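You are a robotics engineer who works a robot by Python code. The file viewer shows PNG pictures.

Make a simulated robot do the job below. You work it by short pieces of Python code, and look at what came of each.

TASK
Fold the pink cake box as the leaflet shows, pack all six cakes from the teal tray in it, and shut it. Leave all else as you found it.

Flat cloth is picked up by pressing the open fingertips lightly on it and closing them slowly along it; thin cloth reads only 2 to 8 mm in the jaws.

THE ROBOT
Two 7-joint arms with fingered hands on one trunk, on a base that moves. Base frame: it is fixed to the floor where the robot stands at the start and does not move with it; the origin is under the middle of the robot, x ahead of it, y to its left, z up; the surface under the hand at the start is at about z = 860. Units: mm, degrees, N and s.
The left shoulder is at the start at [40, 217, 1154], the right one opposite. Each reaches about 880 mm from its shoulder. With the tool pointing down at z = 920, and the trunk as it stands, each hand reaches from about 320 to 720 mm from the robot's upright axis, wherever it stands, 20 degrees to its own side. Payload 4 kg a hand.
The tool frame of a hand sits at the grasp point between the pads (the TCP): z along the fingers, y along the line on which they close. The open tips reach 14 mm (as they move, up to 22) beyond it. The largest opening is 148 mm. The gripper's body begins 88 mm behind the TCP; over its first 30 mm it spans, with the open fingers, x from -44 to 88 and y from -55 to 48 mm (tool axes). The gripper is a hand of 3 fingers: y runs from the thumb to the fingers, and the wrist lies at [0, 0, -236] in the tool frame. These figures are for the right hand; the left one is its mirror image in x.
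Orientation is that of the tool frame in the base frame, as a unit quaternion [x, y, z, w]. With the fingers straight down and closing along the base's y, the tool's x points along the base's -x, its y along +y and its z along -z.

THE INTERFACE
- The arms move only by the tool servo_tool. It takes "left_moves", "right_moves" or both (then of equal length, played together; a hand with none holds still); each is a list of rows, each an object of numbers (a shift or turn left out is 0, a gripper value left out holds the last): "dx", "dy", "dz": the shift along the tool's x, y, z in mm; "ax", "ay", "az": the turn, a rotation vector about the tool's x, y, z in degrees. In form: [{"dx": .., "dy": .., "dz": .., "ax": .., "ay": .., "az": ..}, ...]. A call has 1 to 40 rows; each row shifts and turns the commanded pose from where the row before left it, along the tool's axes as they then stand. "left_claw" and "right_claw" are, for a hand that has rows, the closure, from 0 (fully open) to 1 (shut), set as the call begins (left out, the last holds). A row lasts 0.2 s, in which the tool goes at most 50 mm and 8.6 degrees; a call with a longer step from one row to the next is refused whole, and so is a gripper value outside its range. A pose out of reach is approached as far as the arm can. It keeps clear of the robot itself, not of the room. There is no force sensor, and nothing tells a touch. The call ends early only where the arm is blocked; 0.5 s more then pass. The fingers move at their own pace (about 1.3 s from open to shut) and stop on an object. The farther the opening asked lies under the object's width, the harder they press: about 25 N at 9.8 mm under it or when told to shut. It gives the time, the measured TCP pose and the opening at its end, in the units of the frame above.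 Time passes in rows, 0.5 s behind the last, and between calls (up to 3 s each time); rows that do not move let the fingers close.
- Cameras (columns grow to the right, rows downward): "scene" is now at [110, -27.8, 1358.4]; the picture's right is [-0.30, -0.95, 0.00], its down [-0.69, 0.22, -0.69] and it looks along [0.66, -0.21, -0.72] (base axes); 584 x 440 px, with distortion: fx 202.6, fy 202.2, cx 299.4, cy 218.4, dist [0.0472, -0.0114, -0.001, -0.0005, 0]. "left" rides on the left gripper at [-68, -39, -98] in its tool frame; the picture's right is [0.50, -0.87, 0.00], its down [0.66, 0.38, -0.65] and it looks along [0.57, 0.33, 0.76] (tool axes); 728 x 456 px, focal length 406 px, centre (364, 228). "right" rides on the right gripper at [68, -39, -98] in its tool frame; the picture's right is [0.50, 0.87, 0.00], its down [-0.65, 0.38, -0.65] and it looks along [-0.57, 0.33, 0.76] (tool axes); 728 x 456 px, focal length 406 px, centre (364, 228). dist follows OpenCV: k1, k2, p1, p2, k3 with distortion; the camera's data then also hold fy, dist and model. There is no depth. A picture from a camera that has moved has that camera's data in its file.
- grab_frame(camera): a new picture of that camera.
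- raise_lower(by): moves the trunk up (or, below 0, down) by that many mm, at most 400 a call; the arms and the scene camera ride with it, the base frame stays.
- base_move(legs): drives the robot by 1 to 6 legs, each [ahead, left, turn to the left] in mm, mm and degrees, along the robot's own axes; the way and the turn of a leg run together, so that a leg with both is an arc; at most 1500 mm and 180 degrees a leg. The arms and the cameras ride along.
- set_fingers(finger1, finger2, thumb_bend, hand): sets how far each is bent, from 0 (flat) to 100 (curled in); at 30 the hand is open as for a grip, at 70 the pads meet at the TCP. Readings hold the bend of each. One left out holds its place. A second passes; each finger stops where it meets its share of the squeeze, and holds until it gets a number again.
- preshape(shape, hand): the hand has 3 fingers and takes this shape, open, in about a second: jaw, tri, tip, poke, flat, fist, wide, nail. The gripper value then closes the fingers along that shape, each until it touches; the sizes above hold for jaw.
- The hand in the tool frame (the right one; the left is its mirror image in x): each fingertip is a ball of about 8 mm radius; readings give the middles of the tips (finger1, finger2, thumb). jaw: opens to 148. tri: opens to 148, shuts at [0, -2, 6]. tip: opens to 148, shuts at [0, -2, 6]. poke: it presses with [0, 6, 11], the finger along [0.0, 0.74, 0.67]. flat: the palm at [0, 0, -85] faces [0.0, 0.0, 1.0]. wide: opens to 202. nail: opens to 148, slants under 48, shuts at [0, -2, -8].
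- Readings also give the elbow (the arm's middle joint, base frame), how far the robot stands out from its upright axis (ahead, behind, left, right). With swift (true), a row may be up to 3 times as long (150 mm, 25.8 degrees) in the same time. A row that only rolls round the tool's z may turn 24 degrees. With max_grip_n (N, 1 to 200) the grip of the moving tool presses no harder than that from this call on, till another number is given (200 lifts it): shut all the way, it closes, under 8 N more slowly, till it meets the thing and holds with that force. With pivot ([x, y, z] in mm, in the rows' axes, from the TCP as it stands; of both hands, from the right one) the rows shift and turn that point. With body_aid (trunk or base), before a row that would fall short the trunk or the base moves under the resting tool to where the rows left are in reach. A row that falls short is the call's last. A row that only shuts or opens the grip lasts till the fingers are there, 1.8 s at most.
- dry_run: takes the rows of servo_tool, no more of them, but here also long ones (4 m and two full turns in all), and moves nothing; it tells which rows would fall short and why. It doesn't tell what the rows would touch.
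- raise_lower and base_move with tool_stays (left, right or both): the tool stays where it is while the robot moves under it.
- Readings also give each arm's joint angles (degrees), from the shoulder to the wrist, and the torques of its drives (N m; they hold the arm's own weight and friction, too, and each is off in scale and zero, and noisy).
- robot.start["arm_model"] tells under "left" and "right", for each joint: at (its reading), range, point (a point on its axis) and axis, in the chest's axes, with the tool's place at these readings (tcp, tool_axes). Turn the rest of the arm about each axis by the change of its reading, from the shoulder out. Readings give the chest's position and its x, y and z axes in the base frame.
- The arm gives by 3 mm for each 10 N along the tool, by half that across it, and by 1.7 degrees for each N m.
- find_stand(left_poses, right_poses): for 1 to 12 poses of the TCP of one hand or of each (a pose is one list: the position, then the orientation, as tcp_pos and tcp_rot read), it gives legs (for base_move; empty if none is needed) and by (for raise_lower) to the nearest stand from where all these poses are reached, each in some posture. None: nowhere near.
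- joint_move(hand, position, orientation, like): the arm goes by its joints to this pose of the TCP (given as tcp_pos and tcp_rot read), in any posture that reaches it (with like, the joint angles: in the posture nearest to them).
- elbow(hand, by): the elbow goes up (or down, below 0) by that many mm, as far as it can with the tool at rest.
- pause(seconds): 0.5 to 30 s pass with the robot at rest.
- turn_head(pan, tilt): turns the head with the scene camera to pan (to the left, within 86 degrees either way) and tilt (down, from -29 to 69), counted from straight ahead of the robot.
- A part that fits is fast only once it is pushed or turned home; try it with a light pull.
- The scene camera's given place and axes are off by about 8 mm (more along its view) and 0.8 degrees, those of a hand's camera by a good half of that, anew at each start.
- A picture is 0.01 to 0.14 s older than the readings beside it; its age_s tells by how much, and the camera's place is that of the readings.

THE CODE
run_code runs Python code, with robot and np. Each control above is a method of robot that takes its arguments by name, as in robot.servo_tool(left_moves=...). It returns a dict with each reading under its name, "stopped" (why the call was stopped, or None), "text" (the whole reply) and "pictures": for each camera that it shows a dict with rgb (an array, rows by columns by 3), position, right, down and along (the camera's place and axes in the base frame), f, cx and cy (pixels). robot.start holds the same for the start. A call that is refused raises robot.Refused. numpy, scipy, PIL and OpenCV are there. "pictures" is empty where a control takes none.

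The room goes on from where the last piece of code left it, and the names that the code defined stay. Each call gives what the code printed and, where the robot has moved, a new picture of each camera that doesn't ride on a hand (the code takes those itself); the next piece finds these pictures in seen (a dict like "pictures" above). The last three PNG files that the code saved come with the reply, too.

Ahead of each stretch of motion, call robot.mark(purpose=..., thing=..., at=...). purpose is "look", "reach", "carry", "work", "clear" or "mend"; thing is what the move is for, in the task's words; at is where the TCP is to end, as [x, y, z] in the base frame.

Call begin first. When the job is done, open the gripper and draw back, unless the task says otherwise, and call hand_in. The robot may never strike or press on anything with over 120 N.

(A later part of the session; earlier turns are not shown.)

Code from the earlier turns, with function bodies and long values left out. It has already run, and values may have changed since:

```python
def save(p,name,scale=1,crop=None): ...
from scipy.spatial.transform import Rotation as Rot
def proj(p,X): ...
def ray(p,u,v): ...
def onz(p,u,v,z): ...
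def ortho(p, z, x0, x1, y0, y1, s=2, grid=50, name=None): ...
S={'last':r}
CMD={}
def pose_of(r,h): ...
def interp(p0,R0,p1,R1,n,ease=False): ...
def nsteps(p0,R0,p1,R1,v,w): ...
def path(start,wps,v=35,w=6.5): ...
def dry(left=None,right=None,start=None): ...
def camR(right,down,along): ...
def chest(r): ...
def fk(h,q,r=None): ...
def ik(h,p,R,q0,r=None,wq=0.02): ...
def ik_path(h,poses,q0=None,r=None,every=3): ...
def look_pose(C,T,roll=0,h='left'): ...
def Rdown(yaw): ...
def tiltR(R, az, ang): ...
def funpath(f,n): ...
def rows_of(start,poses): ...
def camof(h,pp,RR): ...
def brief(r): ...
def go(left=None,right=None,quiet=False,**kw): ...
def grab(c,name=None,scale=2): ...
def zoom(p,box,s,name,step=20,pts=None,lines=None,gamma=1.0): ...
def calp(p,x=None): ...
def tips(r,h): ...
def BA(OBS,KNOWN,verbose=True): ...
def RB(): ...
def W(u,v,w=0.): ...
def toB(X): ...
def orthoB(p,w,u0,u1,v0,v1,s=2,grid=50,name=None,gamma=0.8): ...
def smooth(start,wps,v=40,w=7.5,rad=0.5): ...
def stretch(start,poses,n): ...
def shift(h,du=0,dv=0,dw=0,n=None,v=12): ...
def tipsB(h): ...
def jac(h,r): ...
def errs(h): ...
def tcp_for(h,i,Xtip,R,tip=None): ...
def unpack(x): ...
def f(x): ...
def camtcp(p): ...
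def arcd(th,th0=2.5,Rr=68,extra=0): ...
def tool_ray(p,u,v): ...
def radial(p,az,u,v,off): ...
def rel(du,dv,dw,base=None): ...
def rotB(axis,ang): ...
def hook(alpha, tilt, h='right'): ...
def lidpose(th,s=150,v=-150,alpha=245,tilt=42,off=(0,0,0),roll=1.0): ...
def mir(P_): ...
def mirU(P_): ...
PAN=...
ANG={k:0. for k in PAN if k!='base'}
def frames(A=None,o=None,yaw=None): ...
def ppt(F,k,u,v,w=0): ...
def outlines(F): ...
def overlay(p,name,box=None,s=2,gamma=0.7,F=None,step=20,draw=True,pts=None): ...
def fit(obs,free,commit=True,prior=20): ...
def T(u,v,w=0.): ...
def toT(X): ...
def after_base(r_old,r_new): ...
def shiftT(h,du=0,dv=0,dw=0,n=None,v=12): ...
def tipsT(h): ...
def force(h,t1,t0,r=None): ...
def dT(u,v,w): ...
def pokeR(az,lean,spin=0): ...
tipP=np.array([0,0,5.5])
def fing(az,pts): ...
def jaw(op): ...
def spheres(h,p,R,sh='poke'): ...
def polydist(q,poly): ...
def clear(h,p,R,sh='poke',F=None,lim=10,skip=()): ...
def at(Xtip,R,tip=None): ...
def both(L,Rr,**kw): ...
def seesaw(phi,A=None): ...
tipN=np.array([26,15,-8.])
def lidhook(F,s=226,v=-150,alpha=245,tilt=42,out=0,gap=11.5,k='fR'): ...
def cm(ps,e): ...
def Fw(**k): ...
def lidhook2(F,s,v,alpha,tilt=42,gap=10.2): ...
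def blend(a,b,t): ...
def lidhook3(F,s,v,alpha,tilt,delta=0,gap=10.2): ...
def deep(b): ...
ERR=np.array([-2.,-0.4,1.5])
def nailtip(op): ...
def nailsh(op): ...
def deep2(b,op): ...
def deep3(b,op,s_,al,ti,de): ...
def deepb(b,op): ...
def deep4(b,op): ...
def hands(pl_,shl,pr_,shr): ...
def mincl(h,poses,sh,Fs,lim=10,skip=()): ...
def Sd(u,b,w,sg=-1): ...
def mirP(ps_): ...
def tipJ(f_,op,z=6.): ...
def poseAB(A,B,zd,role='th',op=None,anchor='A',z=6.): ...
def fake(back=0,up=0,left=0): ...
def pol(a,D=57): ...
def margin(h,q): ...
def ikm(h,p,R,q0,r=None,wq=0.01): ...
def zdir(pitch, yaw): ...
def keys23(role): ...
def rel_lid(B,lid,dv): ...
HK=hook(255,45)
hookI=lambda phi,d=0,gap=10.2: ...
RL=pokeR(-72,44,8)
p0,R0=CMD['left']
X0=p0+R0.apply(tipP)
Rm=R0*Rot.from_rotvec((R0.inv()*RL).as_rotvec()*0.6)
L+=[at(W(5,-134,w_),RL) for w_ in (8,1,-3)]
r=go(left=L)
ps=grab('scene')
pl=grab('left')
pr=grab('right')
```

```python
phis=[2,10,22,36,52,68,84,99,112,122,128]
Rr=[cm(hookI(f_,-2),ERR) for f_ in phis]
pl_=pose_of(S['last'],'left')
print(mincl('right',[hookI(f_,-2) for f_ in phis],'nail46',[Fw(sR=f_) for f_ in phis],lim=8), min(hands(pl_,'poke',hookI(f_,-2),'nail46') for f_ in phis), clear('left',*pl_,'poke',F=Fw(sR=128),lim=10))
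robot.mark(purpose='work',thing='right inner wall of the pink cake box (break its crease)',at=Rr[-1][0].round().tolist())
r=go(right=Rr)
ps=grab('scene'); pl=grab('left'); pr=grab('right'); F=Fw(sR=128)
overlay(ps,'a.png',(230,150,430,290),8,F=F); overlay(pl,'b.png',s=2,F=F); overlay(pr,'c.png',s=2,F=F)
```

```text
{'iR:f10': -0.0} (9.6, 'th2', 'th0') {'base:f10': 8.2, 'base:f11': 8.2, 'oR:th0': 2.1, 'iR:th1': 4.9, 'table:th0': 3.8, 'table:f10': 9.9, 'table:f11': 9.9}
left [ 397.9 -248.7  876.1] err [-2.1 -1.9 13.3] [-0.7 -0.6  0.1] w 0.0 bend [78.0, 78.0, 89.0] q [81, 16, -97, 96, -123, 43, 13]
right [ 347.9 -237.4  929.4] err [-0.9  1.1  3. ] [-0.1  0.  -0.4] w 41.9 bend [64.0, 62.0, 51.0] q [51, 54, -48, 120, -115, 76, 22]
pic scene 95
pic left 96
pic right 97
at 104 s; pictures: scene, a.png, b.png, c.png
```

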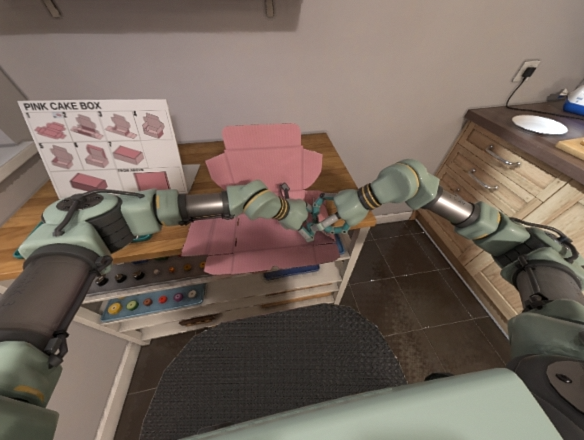

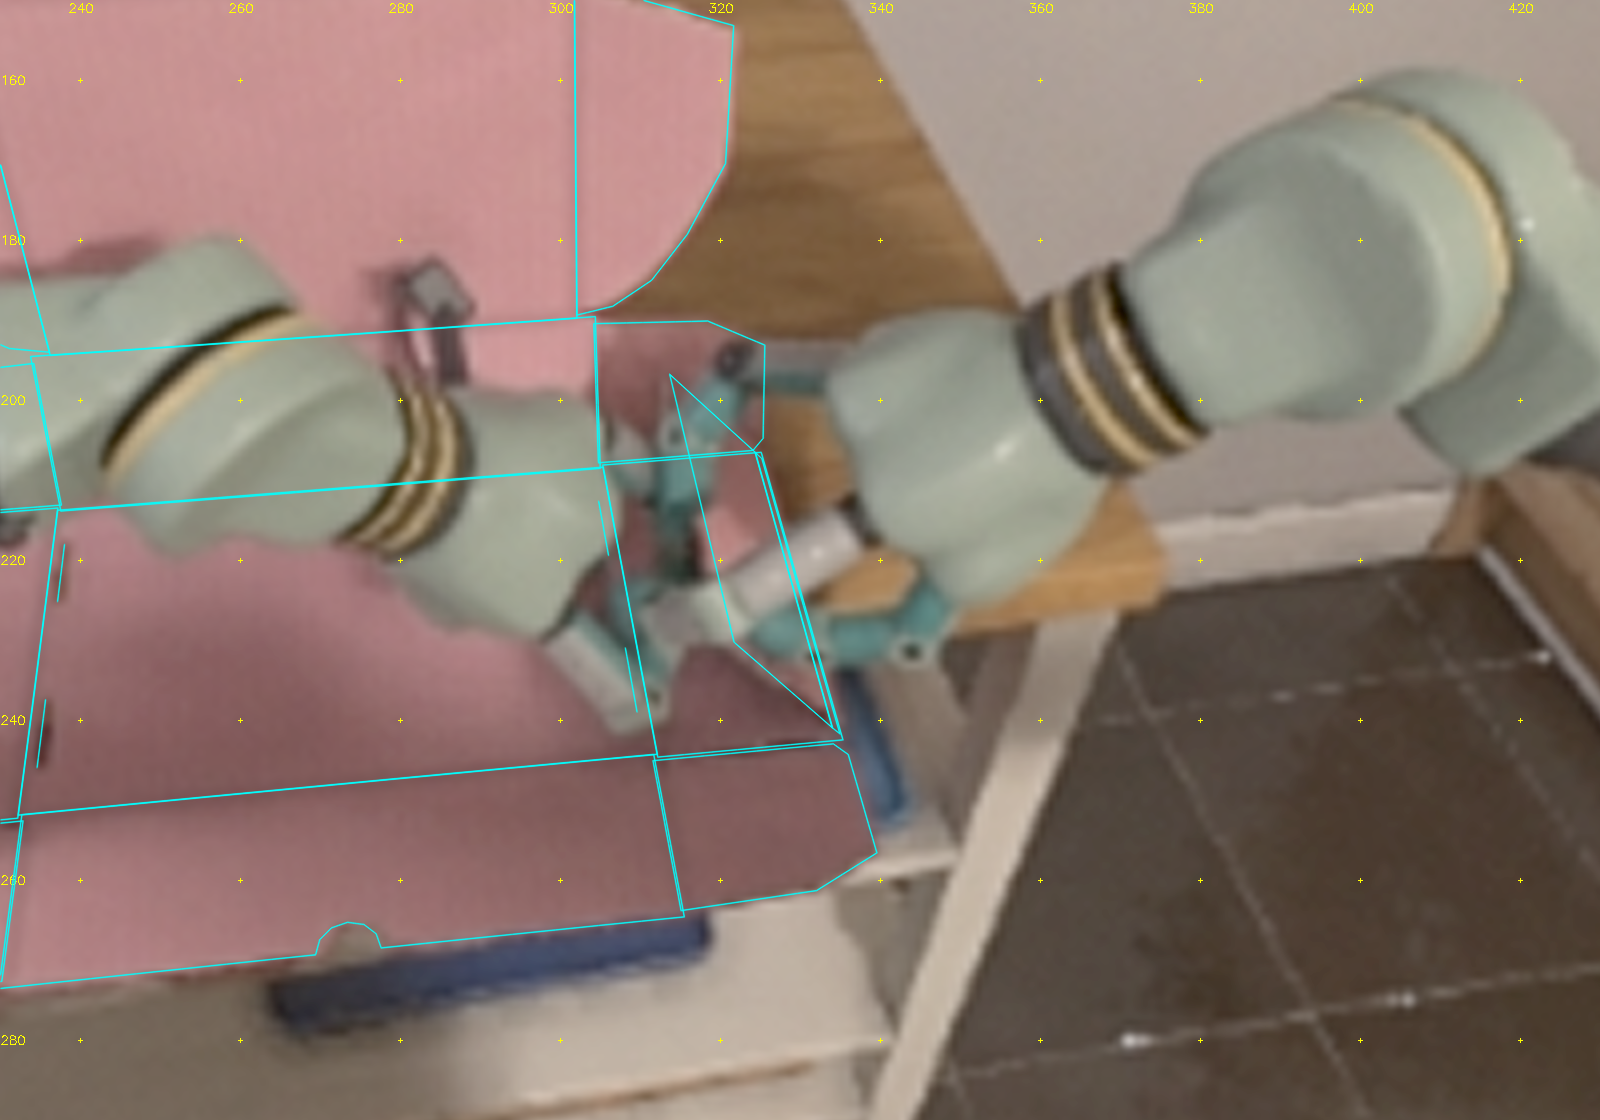

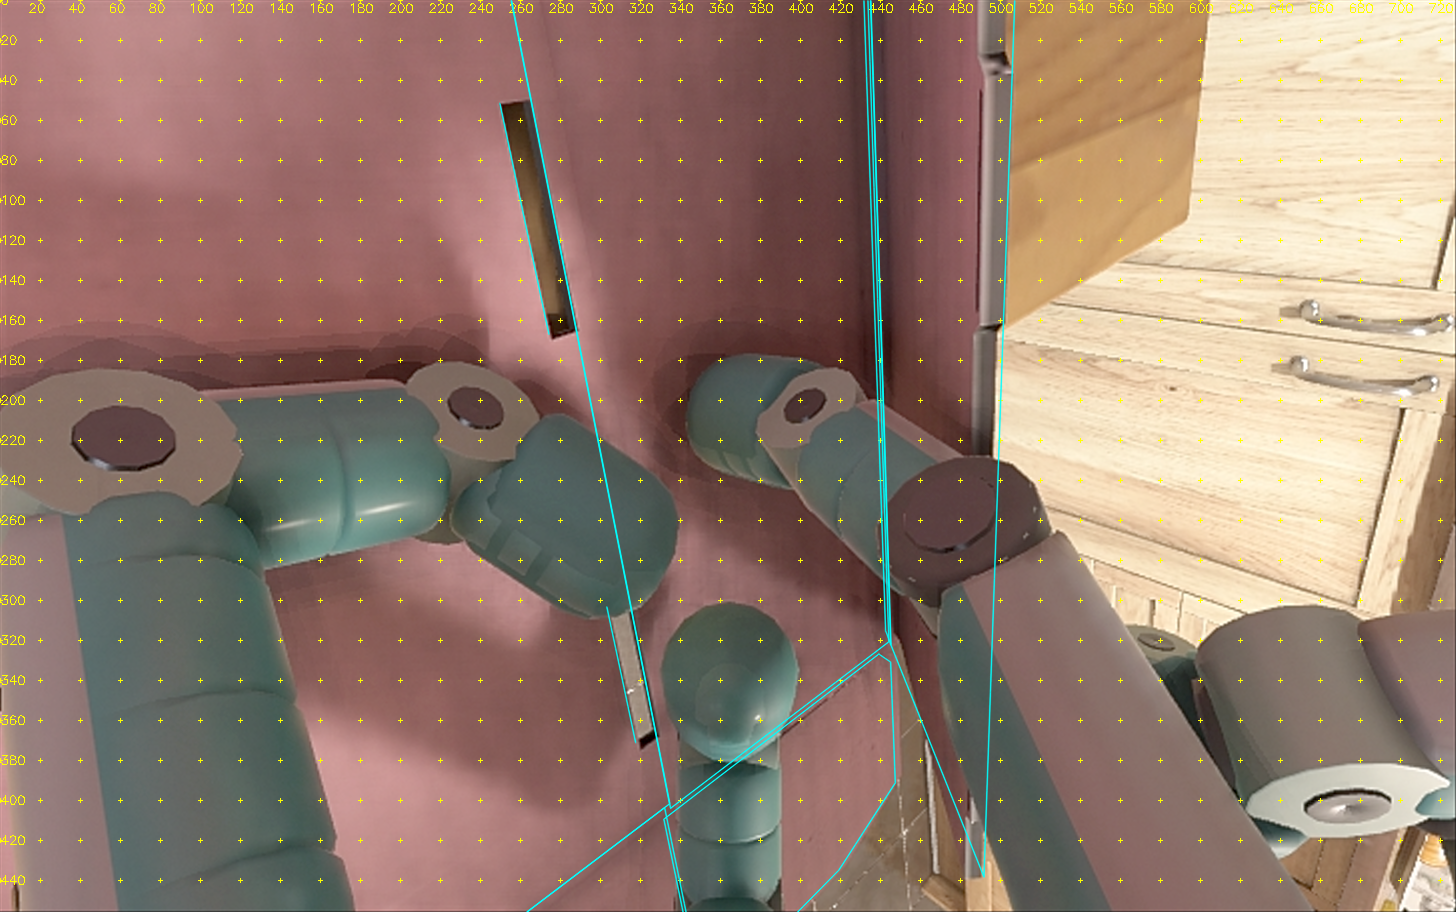

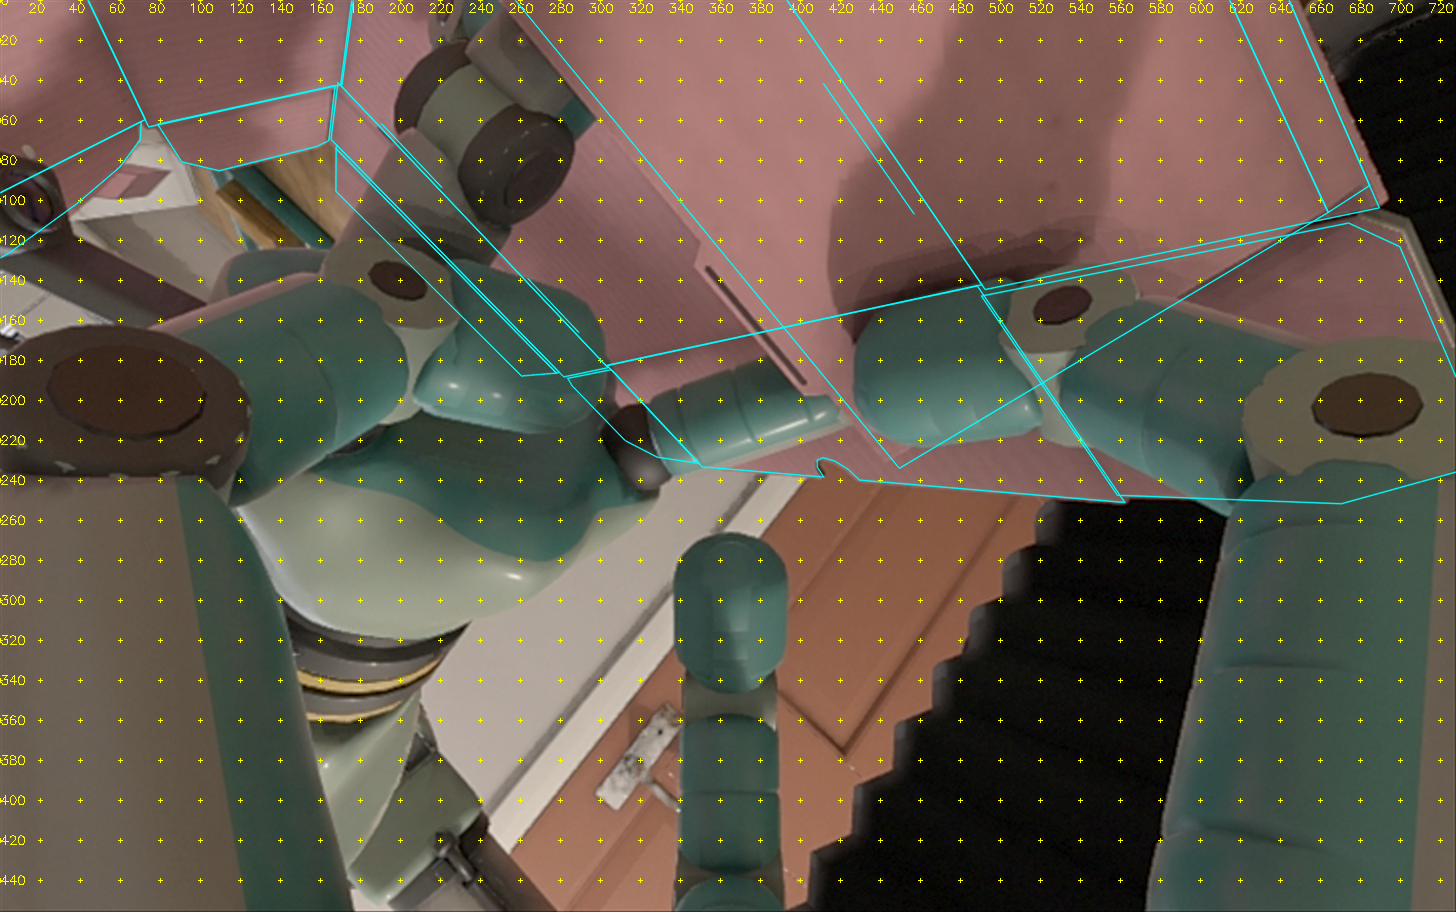

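```python
ANG.update(sR=50,iR=10)
HF=hook(243,45)
hookF=lambda f_,d=0,gap=10.2,v_=-60: at(ppt(Fw(F=f_),'F',-130-d,v_,-gap),HF,tipN)
fs=list(range(0,144,11))
print(mincl('right',[hookF(f_) for f_ in fs],'nail46',[Fw(F=f_) for f_ in fs],lim=10))
q=S['last']['right_joint angles']
for f_ in (0,70,143): q,e_=ikm('right',*hookF(f_),q); print(q.round(),round(e_))
Fs=[Fw(F=f_) for f_ in (60,90,105,120,132,143)]+[Fw(F=65,B=b_) for b_ in (75,85,92)]
res=[]
for az in (-50,-70,-90):
  for le in (15,25,35):
    for sp in (-100,-80,-60,-40,-20,40,60,80):
      for X in ((15,50),(28,50)):
        ps_=at(W(*X,7),pokeR(az,le,sp)); cl=mincl('left',[ps_],'poke',Fs,lim=30,skip=('base','oL'))
        cl={k:v_ for k,v_ in cl.items() if k!='table:th0'}; k=min(cl,key=cl.get)
        hh=min(hands(ps_,'poke',hookF(f_),'nail46')[0] for f_ in (90,120,143))
        res.append((min(cl[k],hh),k,hh,az,le,sp,X,round(np.degrees((CMD['left'][1].inv()*ps_[1]).magnitude()))))
res.sort(reverse=True)
for x in res[:16]: print(x, ikm('left',*at(W(*x[6],7),pokeR(*x[3:6])),S['last']['left_joint angles'])[0].round())
```

```text
{'F:f10': -0.2, 'F:f11': -0.4, 'F:f12': 0.1, 'eFR:f11': 5.0, 'eFR:f12': 3.9, 'F:f20': 6.9}
[  43.   41.  -59.  137. -156.   81.   58.] 0
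[  56.   42.  -61.  135. -146.   82.   61.] 0
[  58.   40.  -60.  121. -138.   76.   51.] 0
(4.3, 'eBL:cam', 38.4, -70, 35, 60, (28, 50), 54) [  81.   35.  -92.   96. -107.   57.   35.]
(-0.8, 'F:th2', 51.9, -70, 35, -100, (28, 50), 107) [  89.   34. -104.   96.  -99.   48. -123.]
(-1.6, 'F:th1', 53.4, -70, 25, -80, (15, 50), 88) [  94.   29. -108.   96. -101.   57. -100.]
(-2.2, 'lid:f11', 45.8, -70, 25, -100, (28, 50), 108) [  93.   28. -107.   93. -100.   58. -123.]
(-3.8, 'eFL:f12', 25.5, -70, 25, 60, (15, 50), 57) [  87.   30.  -97.   96. -110.   67.   37.]
(-4.0, 'F:th2', 46.5, -50, 35, -100, (28, 50), 92) [ 103.   28. -125.  106. -123.   34.  -65.]
(-4.8, 'lid:f11', 56.5, -50, 35, -80, (28, 50), 73) [ 102.   29. -123.  106. -123.   36.  -46.]
(-5.0, 'fL:cam', 31.4, -70, 25, 60, (28, 50), 57) [  87.   29.  -97.   93. -108.   67.   35.]
(-5.1, 'F:th1', 66.2, -70, 35, -80, (15, 50), 87) [  90.   35. -105.  100. -101.   46.  -99.]
(-5.7, 'F:f21', 28.1, -50, 35, 40, (28, 50), 52) [  80.   35.  -92.  106. -132.   62.   51.]
(-6.0, 'fL:cam', 23.7, -50, 25, 40, (28, 50), 55) [  88.   29.  -99.  100. -122.   68.   46.]
(-6.2, 'F:th1', 37.1, -70, 25, -100, (15, 50), 108) [  95.   29. -109.   96. -100.   56. -120.]
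(-6.3, 'tuck:wrist', 23.8, -50, 15, -100, (15, 50), 92) [ 101.   21. -116.   95. -104.   62.  -93.]
(-6.3, 'lid:f11', 56.6, -70, 25, -60, (15, 50), 69) [  94.   29. -107.   96. -102.   58.  -80.]
(-6.5, 'eFL:f22', 63.0, -70, 35, -60, (15, 50), 67) [  89.   35. -104.  100. -102.   47.  -79.]
(-6.5, 'eFL:f12', 33.3, -70, 35, 60, (15, 50), 54) [  81.   36.  -93.  100. -109.   57.   38.]
at 104 s; pictures: none, as the robot has not moved
```

```python
from scipy.optimize import minimize
def pd_fast(q,poly):
    P_=np.asarray(poly,float); E=np.roll(P_,-1,0)-P_
    D=q[:,None,:]-P_[None]; t=np.clip((D*E).sum(2)/(E*E).sum(1),0,1); d=np.linalg.norm(D-t[...,None]*E,axis=2).min(1)
    y0=P_[None,:,1]>q[:,None,1]; y1=(P_+E)[None,:,1]>q[:,None,1]
    xi=P_[None,:,0]+(q[:,None,1]-P_[None,:,1])*E[None,:,0]/np.where(np.abs(E[:,1])<1e-9,1e-9,E[:,1])[None]
    ins=((y0!=y1)&(q[:,None,0]<xi)).sum(1)%2==1
    return np.where(ins,0,d)
def pdist(C,rad,F,k):
    q=(C-F[k][1])@F[k][0]; return np.hypot(pd_fast(q[:,:2],PAN[k][3]),q[:,2]+0.85)-rad-0.85
def holder_opt(h,checks,x0,ub=(-20,32),vb=(20,80),sh='poke',others=()):
    def pose(x): 
        ps_=at(W(x[0],x[1],7),pokeR(x[2],x[3],x[4])); return ps_
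    def val(x,verbose=False):
        nm,C,rad=spheres(h,*pose(x),sh); m=np.array([not n.startswith('th0') for n in nm]); out={}
        for F,ks in checks:
            for k in ks: d=pdist(C,rad,F,k); out[k+':'+nm[d.argmin()]]=min(out.get(k+':'+nm[d.argmin()],99),d.min())
        out['floor']=(toB(C)[:,2]-rad)[m&np.array([not n.startswith('th') for n in nm])].min()+3
        for (p_,R_),s2 in others:
            n2,C2,r2=spheres('right' if h=='left' else 'left',p_,R_,s2); out['hand']=min(out.get('hand',99),(np.linalg.norm(C[:,None]-C2[None],axis=2)-rad[:,None]-r2[None]).min()-8)
        if verbose: print({k:round(float(v_),1) for k,v_ in out.items() if v_<25})
        v_=np.array(list(out.values())); return np.log(np.exp(-v_/2.5).sum())*2.5+0.02*np.abs(np.array(x[2:])-x0[2:]).sum()
    s_=minimize(val,x0,method='Powell',bounds=[ub,vb,(x0[2]-30,x0[2]+30),(10,46),(x0[4]-40,x0[4]+40)],options=dict(xtol=0.5,ftol=0.01,maxfev=500))
    val(s_.x,True); print(s_.x.round(0), ikm(h,*pose(s_.x),S['last'][h+'_joint angles'])[0].round()); return s_.x
checks=[(Fw(F=f_),['F','eFL']) for f_ in (90,105,118,130,143)]+[(Fw(B=b_),['B','eBL','lid','fL','tuck']) for b_ in (68,78)]
oth=[(hookF(f_),'nail46') for f_ in (120,143)]
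for x0 in ([28,50,-70,35,60],[28,50,-70,25,-90],[28,50,-60,25,20]):
    holder_opt('left',checks,np.array(x0,float),others=oth)
```

```text
{'F:f21': 13.5, 'eFL:f12': 14.6, 'eBL:cam': 23.6, 'lid:th2': 22.8, 'B:th1': 22.6, 'fL:palm': 20.7, 'floor': 13.7}
[ 32.  79. -73.  26.  64.] [  86.   33.  -96.   91. -104.   67.   28.]
{'F:th2': 19.9, 'F:th1': 13.0, 'eFL:th1': 23.6, 'eBL:f21': 16.2, 'lid:f11': 15.3, 'tuck:wrist': 20.9, 'B:f11': 17.7, 'fL:wrist': 19.1, 'floor': 23.2}
[ 31.  80. -88.  17. -92.] [  93.   26. -105.   83.  -96.   74. -148.]
{'F:f21': 8.2, 'eFL:f12': 23.6, 'eFL:f11': 14.3, 'fL:cam': 5.9, 'B:th1': 24.4, 'lid:palm': 22.5, 'floor': 23.7}
[ 31.  80. -53.  15.  42.] [  93.   26. -103.   92. -112.   75.   34.]
at 104 s; pictures: none, as the robot has not moved
```

```python
RL=pokeR(-73,26,64); XH=(29,70)
print(mincl('left',[at(W(*XH,7),RL)],'poke',[Fw(F=f_) for f_ in (90,105,118,130,143)]+[Fw(B=78)],lim=20,skip=('base','oL')))
hookF=lambda f_,d=0,gap=10.2,v_=-52: at(ppt(Fw(F=f_),'F',-129.5-d,v_,-gap),HF,tipN)
hookI2=lambda phi,d=0,gap=10.2: at(ppt(Fw(sR=phi,iR=0),'iR',-57,-245-d,-gap),HK,tipN)
Rm=HK*Rot.from_rotvec((HK.inv()*HF).as_rotvec()*0.5)
wps=[cm(hookI2(f_,-2),ERR)+(17,) for f_ in (110,90,70,52)]+[cm(at(Sd(-100,135,45),HK,tipN),ERR)+(35,),cm(at(W(-175,-205,25),Rm,tipN),ERR),cm(at(W(-182,-85,-14),HF,tipN),ERR),cm(hookF(0,30,17,-56),ERR)+(28,),cm(hookF(0,0,15),ERR)+(20,)]
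Rr=smooth(CMD['right'],wps,v=45,w=7.5)
for i,ps_ in enumerate(Rr): print(i,toB(ps_[0]+ERR+ps_[1].apply(tipN)).round(0),clear('right',ps_[0]+ERR,ps_[1],'nail46',lim=8) if i>3 else '')
p0,R0=CMD['left']; X0=p0+R0.apply(tipP)
L=smooth(CMD['left'],[at(X0+[0,0,30],R0)+(25,),at(W(22,40,32),RL),at(W(*XH,19),RL)+(28,)],v=42,w=7.5)
L+=[at(W(*XH,w_),RL) for w_ in (8,0,-5)]
print(len(Rr),len(L),mincl('left',L[1:-3],'poke',frames(),lim=15))
n0=len(Rr)-len(L); Lf=[CMD['left']]*max(n0,6)+L
print(min(hands(Lf[min(i,len(Lf)-1)],'poke',Rr[min(i,len(Rr)-1)],'nail46') for i in range(len(Lf))))
dry(left=Lf,right=Rr)
```

```text
{'table:th0': 0.6, 'table:th1': 19.0, 'table:f10': 12.6, 'table:f11': 12.6, 'F:f21': 11.7, 'F:f22': 14.8, 'F:f20': 13.5, 'eFL:f11': 12.9, 'eFL:f12': 10.9}
0 [ -57. -166.   53.] 
1 [ -57. -182.   56.] 
2 [ -57. -198.   55.] 
3 [ -57. -213.   50.] 
4 [ -59. -227.   42.] {'iR:f10': 3.5}
5 [ -81. -241.   42.] {'iR:th0': 4.8}
6 [-114. -241.   41.] {'iR:th0': 6.5}
7 [-151. -220.   31.] {}
8 [-175. -190.   20.] {}
9 [-178. -149.    7.] {}
10 [-181. -107.   -7.] {}
11 [-174.  -75.  -15.] {}
12 [-157.  -58.  -16.] {'F:th0': 6.6}
13 [-139.  -53.  -16.] {'F:th0': 7.6, 'F:f10': 5.7, 'F:f20': 7.7}
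14 [-129.  -52.  -15.] {'F:f10': 5.1, 'F:f11': 3.0, 'F:f12': -0.4, 'eFR:f12': 7.9}
15 15 {'base:th0': 10.9, 'table:th0': 12.6}
(21.5, 'th2', 'th0')
right hand would fall short: row 10, 11 (row 10: joint 4 at its end (1 is at the shoulder); short by 42.0 mm and 2.0 degrees; another posture of the arm reaches the last pose; with body_aid the robot looks for a place from which the rows are in reach)
left fingertips at the last pose, as now bent (base frame): [[455.0, -23.0, 884.0], [444.0, -51.0, 897.0], [461.0, -56.0, 859.0]]
right fingertips at the last pose, as now bent (base frame): [[286.0, -142.0, 849.0], [285.0, -102.0, 878.0], [326.0, -134.0, 878.0]]
at 104 s; pictures: scene
```

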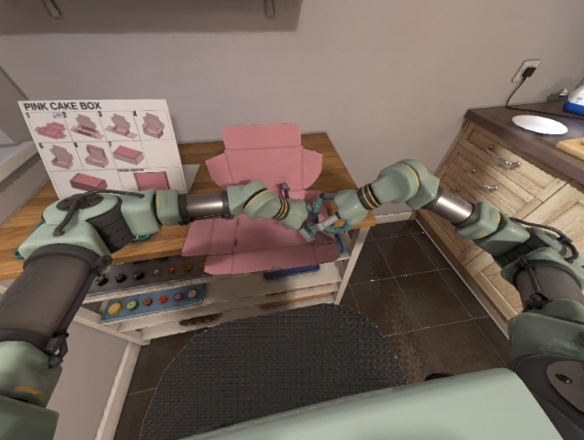

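```python
hookF=lambda f_,d=0,gap=10.2,v_=-55: at(ppt(Fw(F=f_),'F',-131-d,v_,-gap),HF,tipN)
HT=hook(258,46)
wps=[cm(hookI2(f_,-2),ERR)+(17,) for f_ in (110,90,70,52)]+[cm(at(Sd(-105,135,45),HK,tipN),ERR)+(35,),cm(at(W(-158,-215,32),HT,tipN),ERR),cm(at(W(-164,-110,2),HT,tipN),ERR),cm(at(W(-160,-68,-13),hook(253,45),tipN),ERR)+(30,),cm(hookF(0,0,13.5),ERR)+(16,)]
Rr=smooth(CMD['right'],wps,v=45,w=7.5)
for i,ps_ in enumerate(Rr): print(i,toB(ps_[0]+ERR+ps_[1].apply(tipN)).round(0),clear('right',ps_[0]+ERR,ps_[1],'nail46',lim=8) if i>3 else '')
Lf=[CMD['left']]*5+L
print(min(hands(Lf[min(i,len(Lf)-1)],'poke',Rr[min(i,len(Rr)-1)],'nail46') for i in range(len(Lf))))
dry(left=Lf,right=Rr)
```

```text
0 [ -57. -166.   53.] 
1 [ -57. -182.   56.] 
2 [ -57. -199.   55.] 
3 [ -57. -214.   49.] 
4 [ -60. -227.   41.] {'iR:f10': 4.2}
5 [ -84. -241.   42.] {'iR:th0': 4.8}
6 [-116. -242.   42.] {}
7 [-149. -218.   33.] {}
8 [-160. -181.   22.] {}
9 [-162. -139.   10.] {}
10 [-163. -102.   -1.] {}
11 [-160.  -76.  -10.] {}
12 [-150.  -64.  -13.] {'F:f10': 4.7}
13 [-137.  -58.  -13.] {'F:f10': 3.5, 'F:f11': 6.1, 'F:f12': 5.3}
14 [-131.  -55.  -14.] {'F:f10': 3.6, 'F:f11': 3.0, 'F:f12': 0.8, 'eFR:f12': 7.2}
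(21.7, 'th2', 'th0')
every row is in reach
left fingertips at the last pose, as now bent (base frame): [[455.0, -23.0, 884.0], [444.0, -51.0, 897.0], [461.0, -56.0, 859.0]]
right fingertips at the last pose, as now bent (base frame): [[284.0, -144.0, 850.0], [283.0, -104.0, 880.0], [324.0, -136.0, 880.0]]
at 104 s; pictures: scene
```

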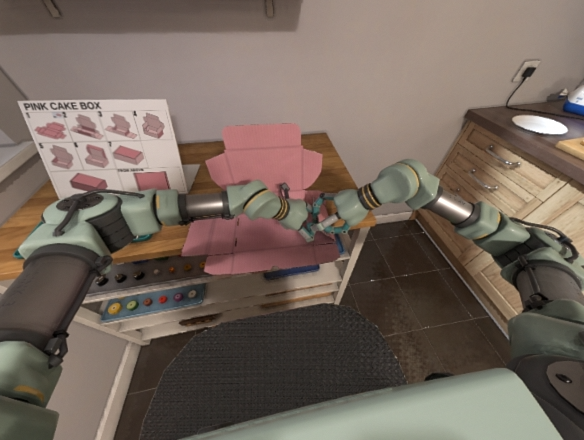

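```python
tail=stretch(Rr[9],Rr[10:],len(Lf)-10)
Rf=Rr[:10]+tail
robot.mark(purpose='clear',thing='right inner wall of the pink cake box',at=Rf[4][0].round().tolist())
r=go(right=Rf[:5],quiet=True)
robot.mark(purpose='reach',thing='front wall of the pink cake box (left finger holds the base)',at=Rf[-1][0].round().tolist())
r=go(left=Lf[5:],right=Rf[5:])
print(tipsB('left'), r['left_joint torques'], tipsB('right'))
ps=grab('scene'); pl=grab('left'); pr=grab('right')
overlay(ps,'a.png',(150,80,450,300),5.5); overlay(pl,'b.png',s=2); overlay(pr,'c.png',s=2)
```

```text
left [464.1 -54.5 875.3] err [ 1.9 -2.2 13.6] [-0.7 -0.8 -0.1] w 0.0 bend [78.0, 78.0, 90.0] q [85, 33, -94, 93, -107, 67, 31]
right [ 299.2 -122.9  863.4] err [-1.3  2.9  1. ] [ 0.3  0.4 -0.3] w 42.1 bend [61.0, 62.0, 51.0] q [40, 38, -56, 137, -159, 86, 56]
[[18.9 99.2 33.1]
 [13.  69.9 46.3]
 [27.9 68.6 10.1]] [4.96, 0.05, -2.12, 0.73, -0.15, 1.61, -0.02] [[-132.3  -51.6  -16.6]
 [-139.1  -11.3   18.5]
 [ -93.1  -35.5   17.8]]
pic scene 98
pic left 99
pic right 100
at 110 s; pictures: scene, a.png, b.png, c.png
```

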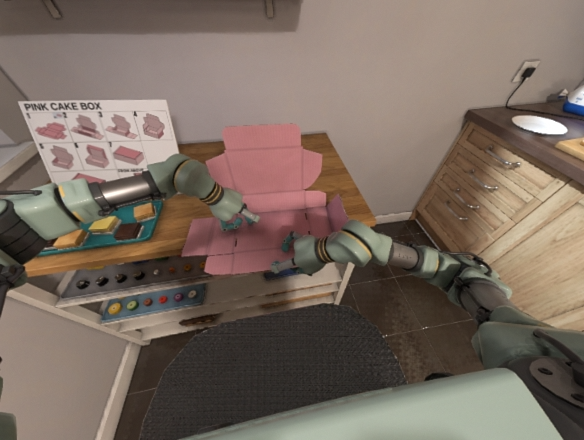

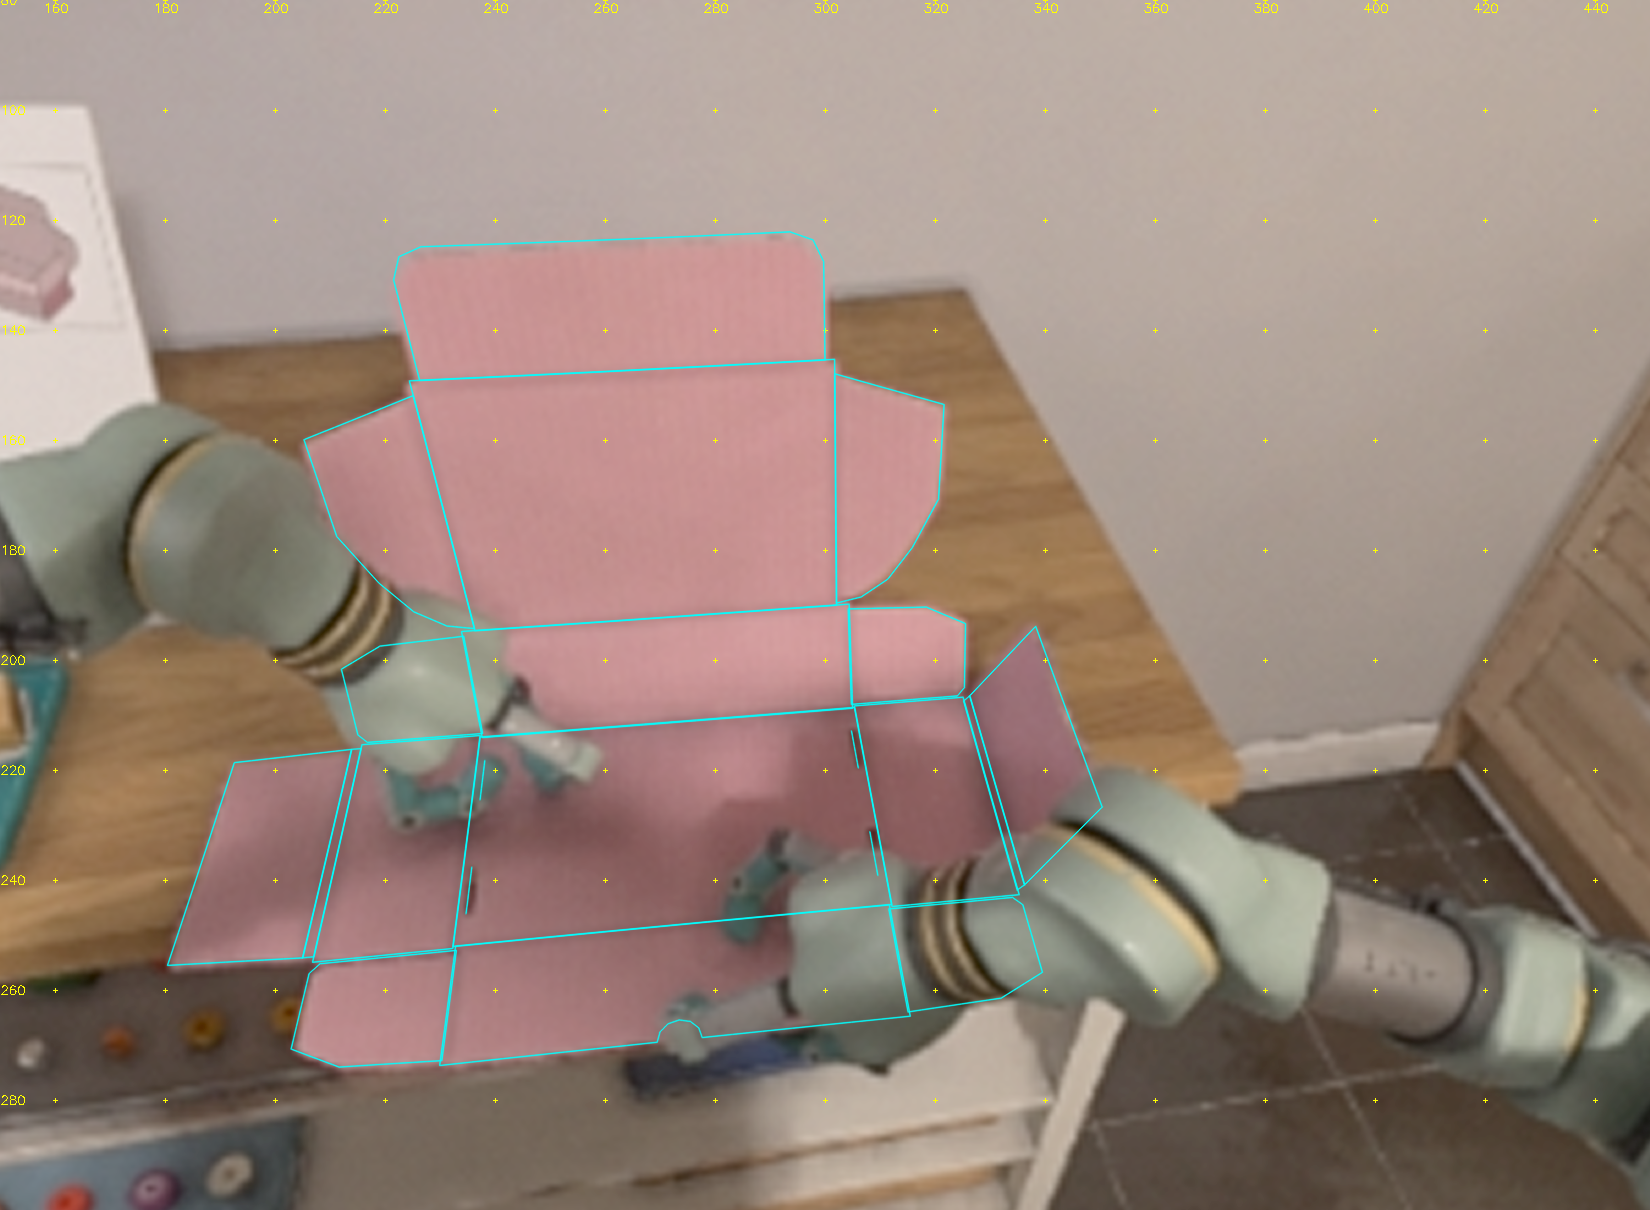

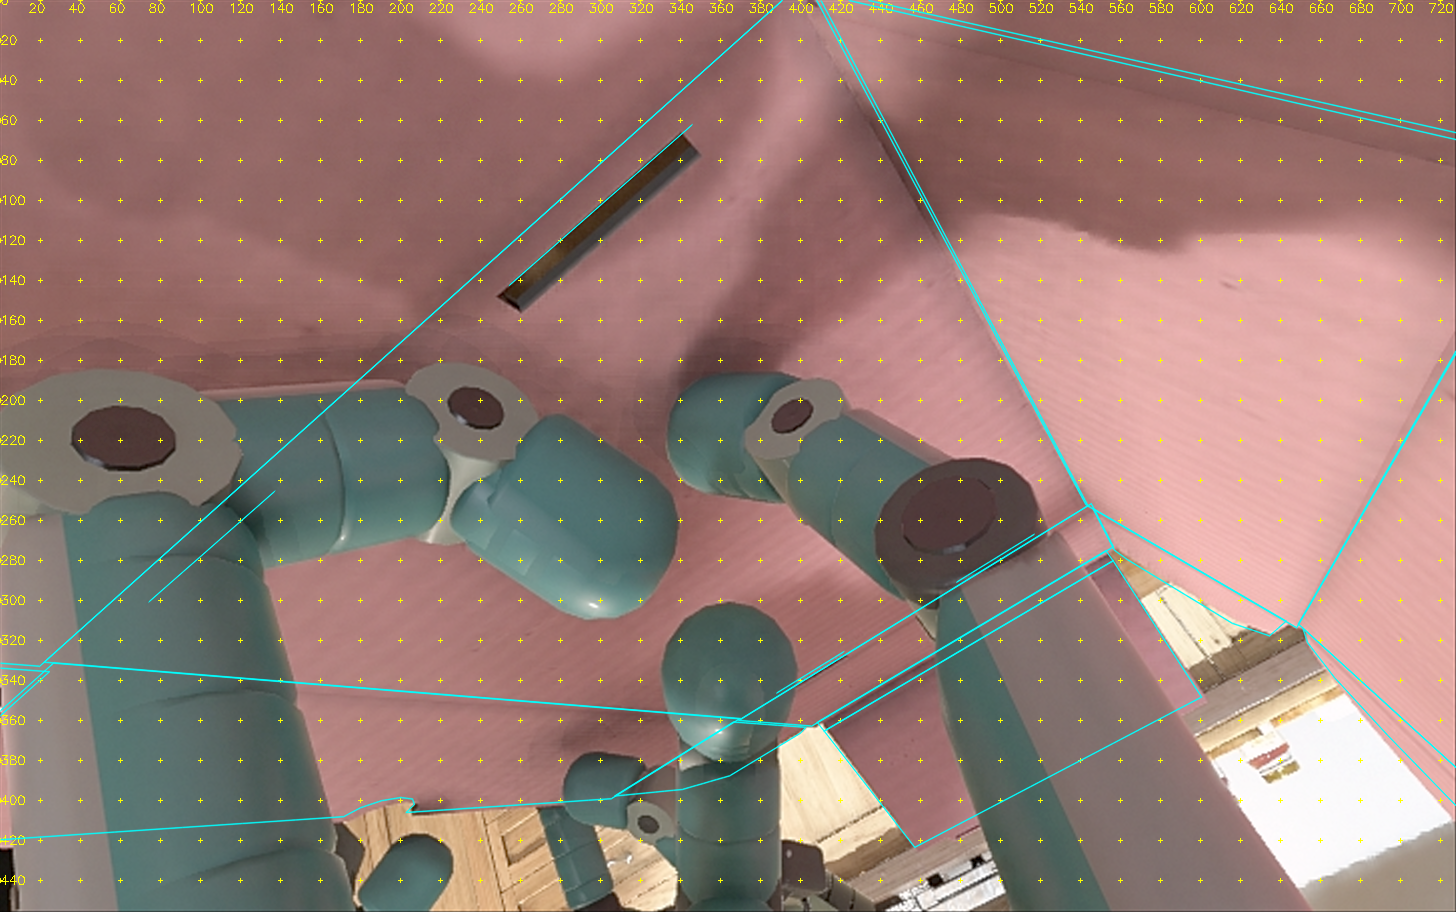

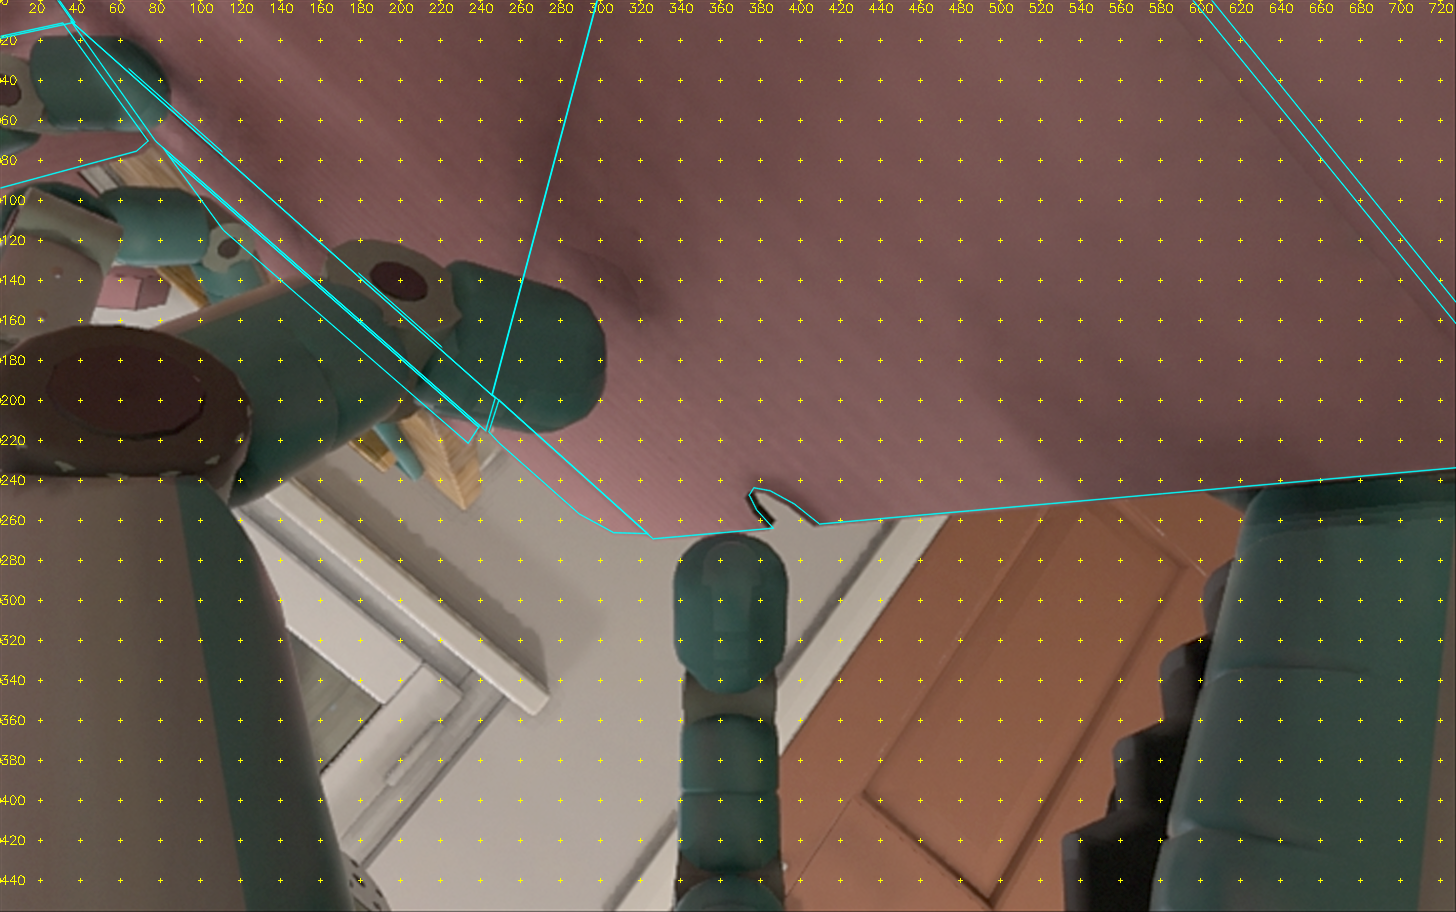

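```python
print(S['last']['right_fingertips'])
fs=[4,12,24,38,54,70,86,101,115,127,136,141]
seq=[hookF(f_,np.interp(f_,[0,90,141],[0,0,-1])) for f_ in fs]
print(mincl('right',seq,'nail46',[Fw(F=f_) for f_ in fs],lim=10))
Rr=[cm(a,np.array([-1.3,1.5,1.5])) for a in seq]
robot.mark(purpose='work',thing='front wall of the pink cake box (fold it far over so it stays up)',at=Rr[-1][0].round().tolist())
r=go(right=Rr)
print(r['right_fingertips'],r['right_joint torques'])
ps=grab('scene'); pl=grab('left'); pr=grab('right'); F=Fw(F=140)
overlay(ps,'a.png',(150,80,450,300),5.5,F=F); overlay(pl,'b.png',s=2,F=F); overlay(pr,'c.png',s=2,F=F)
```

```text
[[27.5, 17.0, -6.6], [-26.3, 14.6, -8.1], [0.1, -30.2, -8.2]]
{'F:f10': -0.0, 'F:f11': 0.2, 'F:f12': 1.6, 'eFR:f11': 9.6, 'eFR:f12': 7.8, 'F:f20': 7.6}
left [464.3 -55.  878.5] err [ 2.1 -2.7 16.8] [-1.1 -1.1 -0.2] w 0.0 bend [78.0, 78.0, 88.0] q [85, 33, -94, 94, -107, 66, 32]
right [ 386.9 -142.9  923. ] err [-2.   1.8  5.9] [ 0.1 -0.1 -0.4] w 41.6 bend [65.0, 62.0, 51.0] q [52, 35, -51, 122, -144, 86, 46]
[[24.1, 12.2, -9.2], [-26.3, 14.6, -8.1], [0.1, -30.2, -8.2]] [16.55, 2.82, 5.15, 1.13, -1.01, -0.47, -0.08]
pic scene 101
pic left 102
pic right 103
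at 113 s; pictures: scene, a.png, b.png, c.png
```

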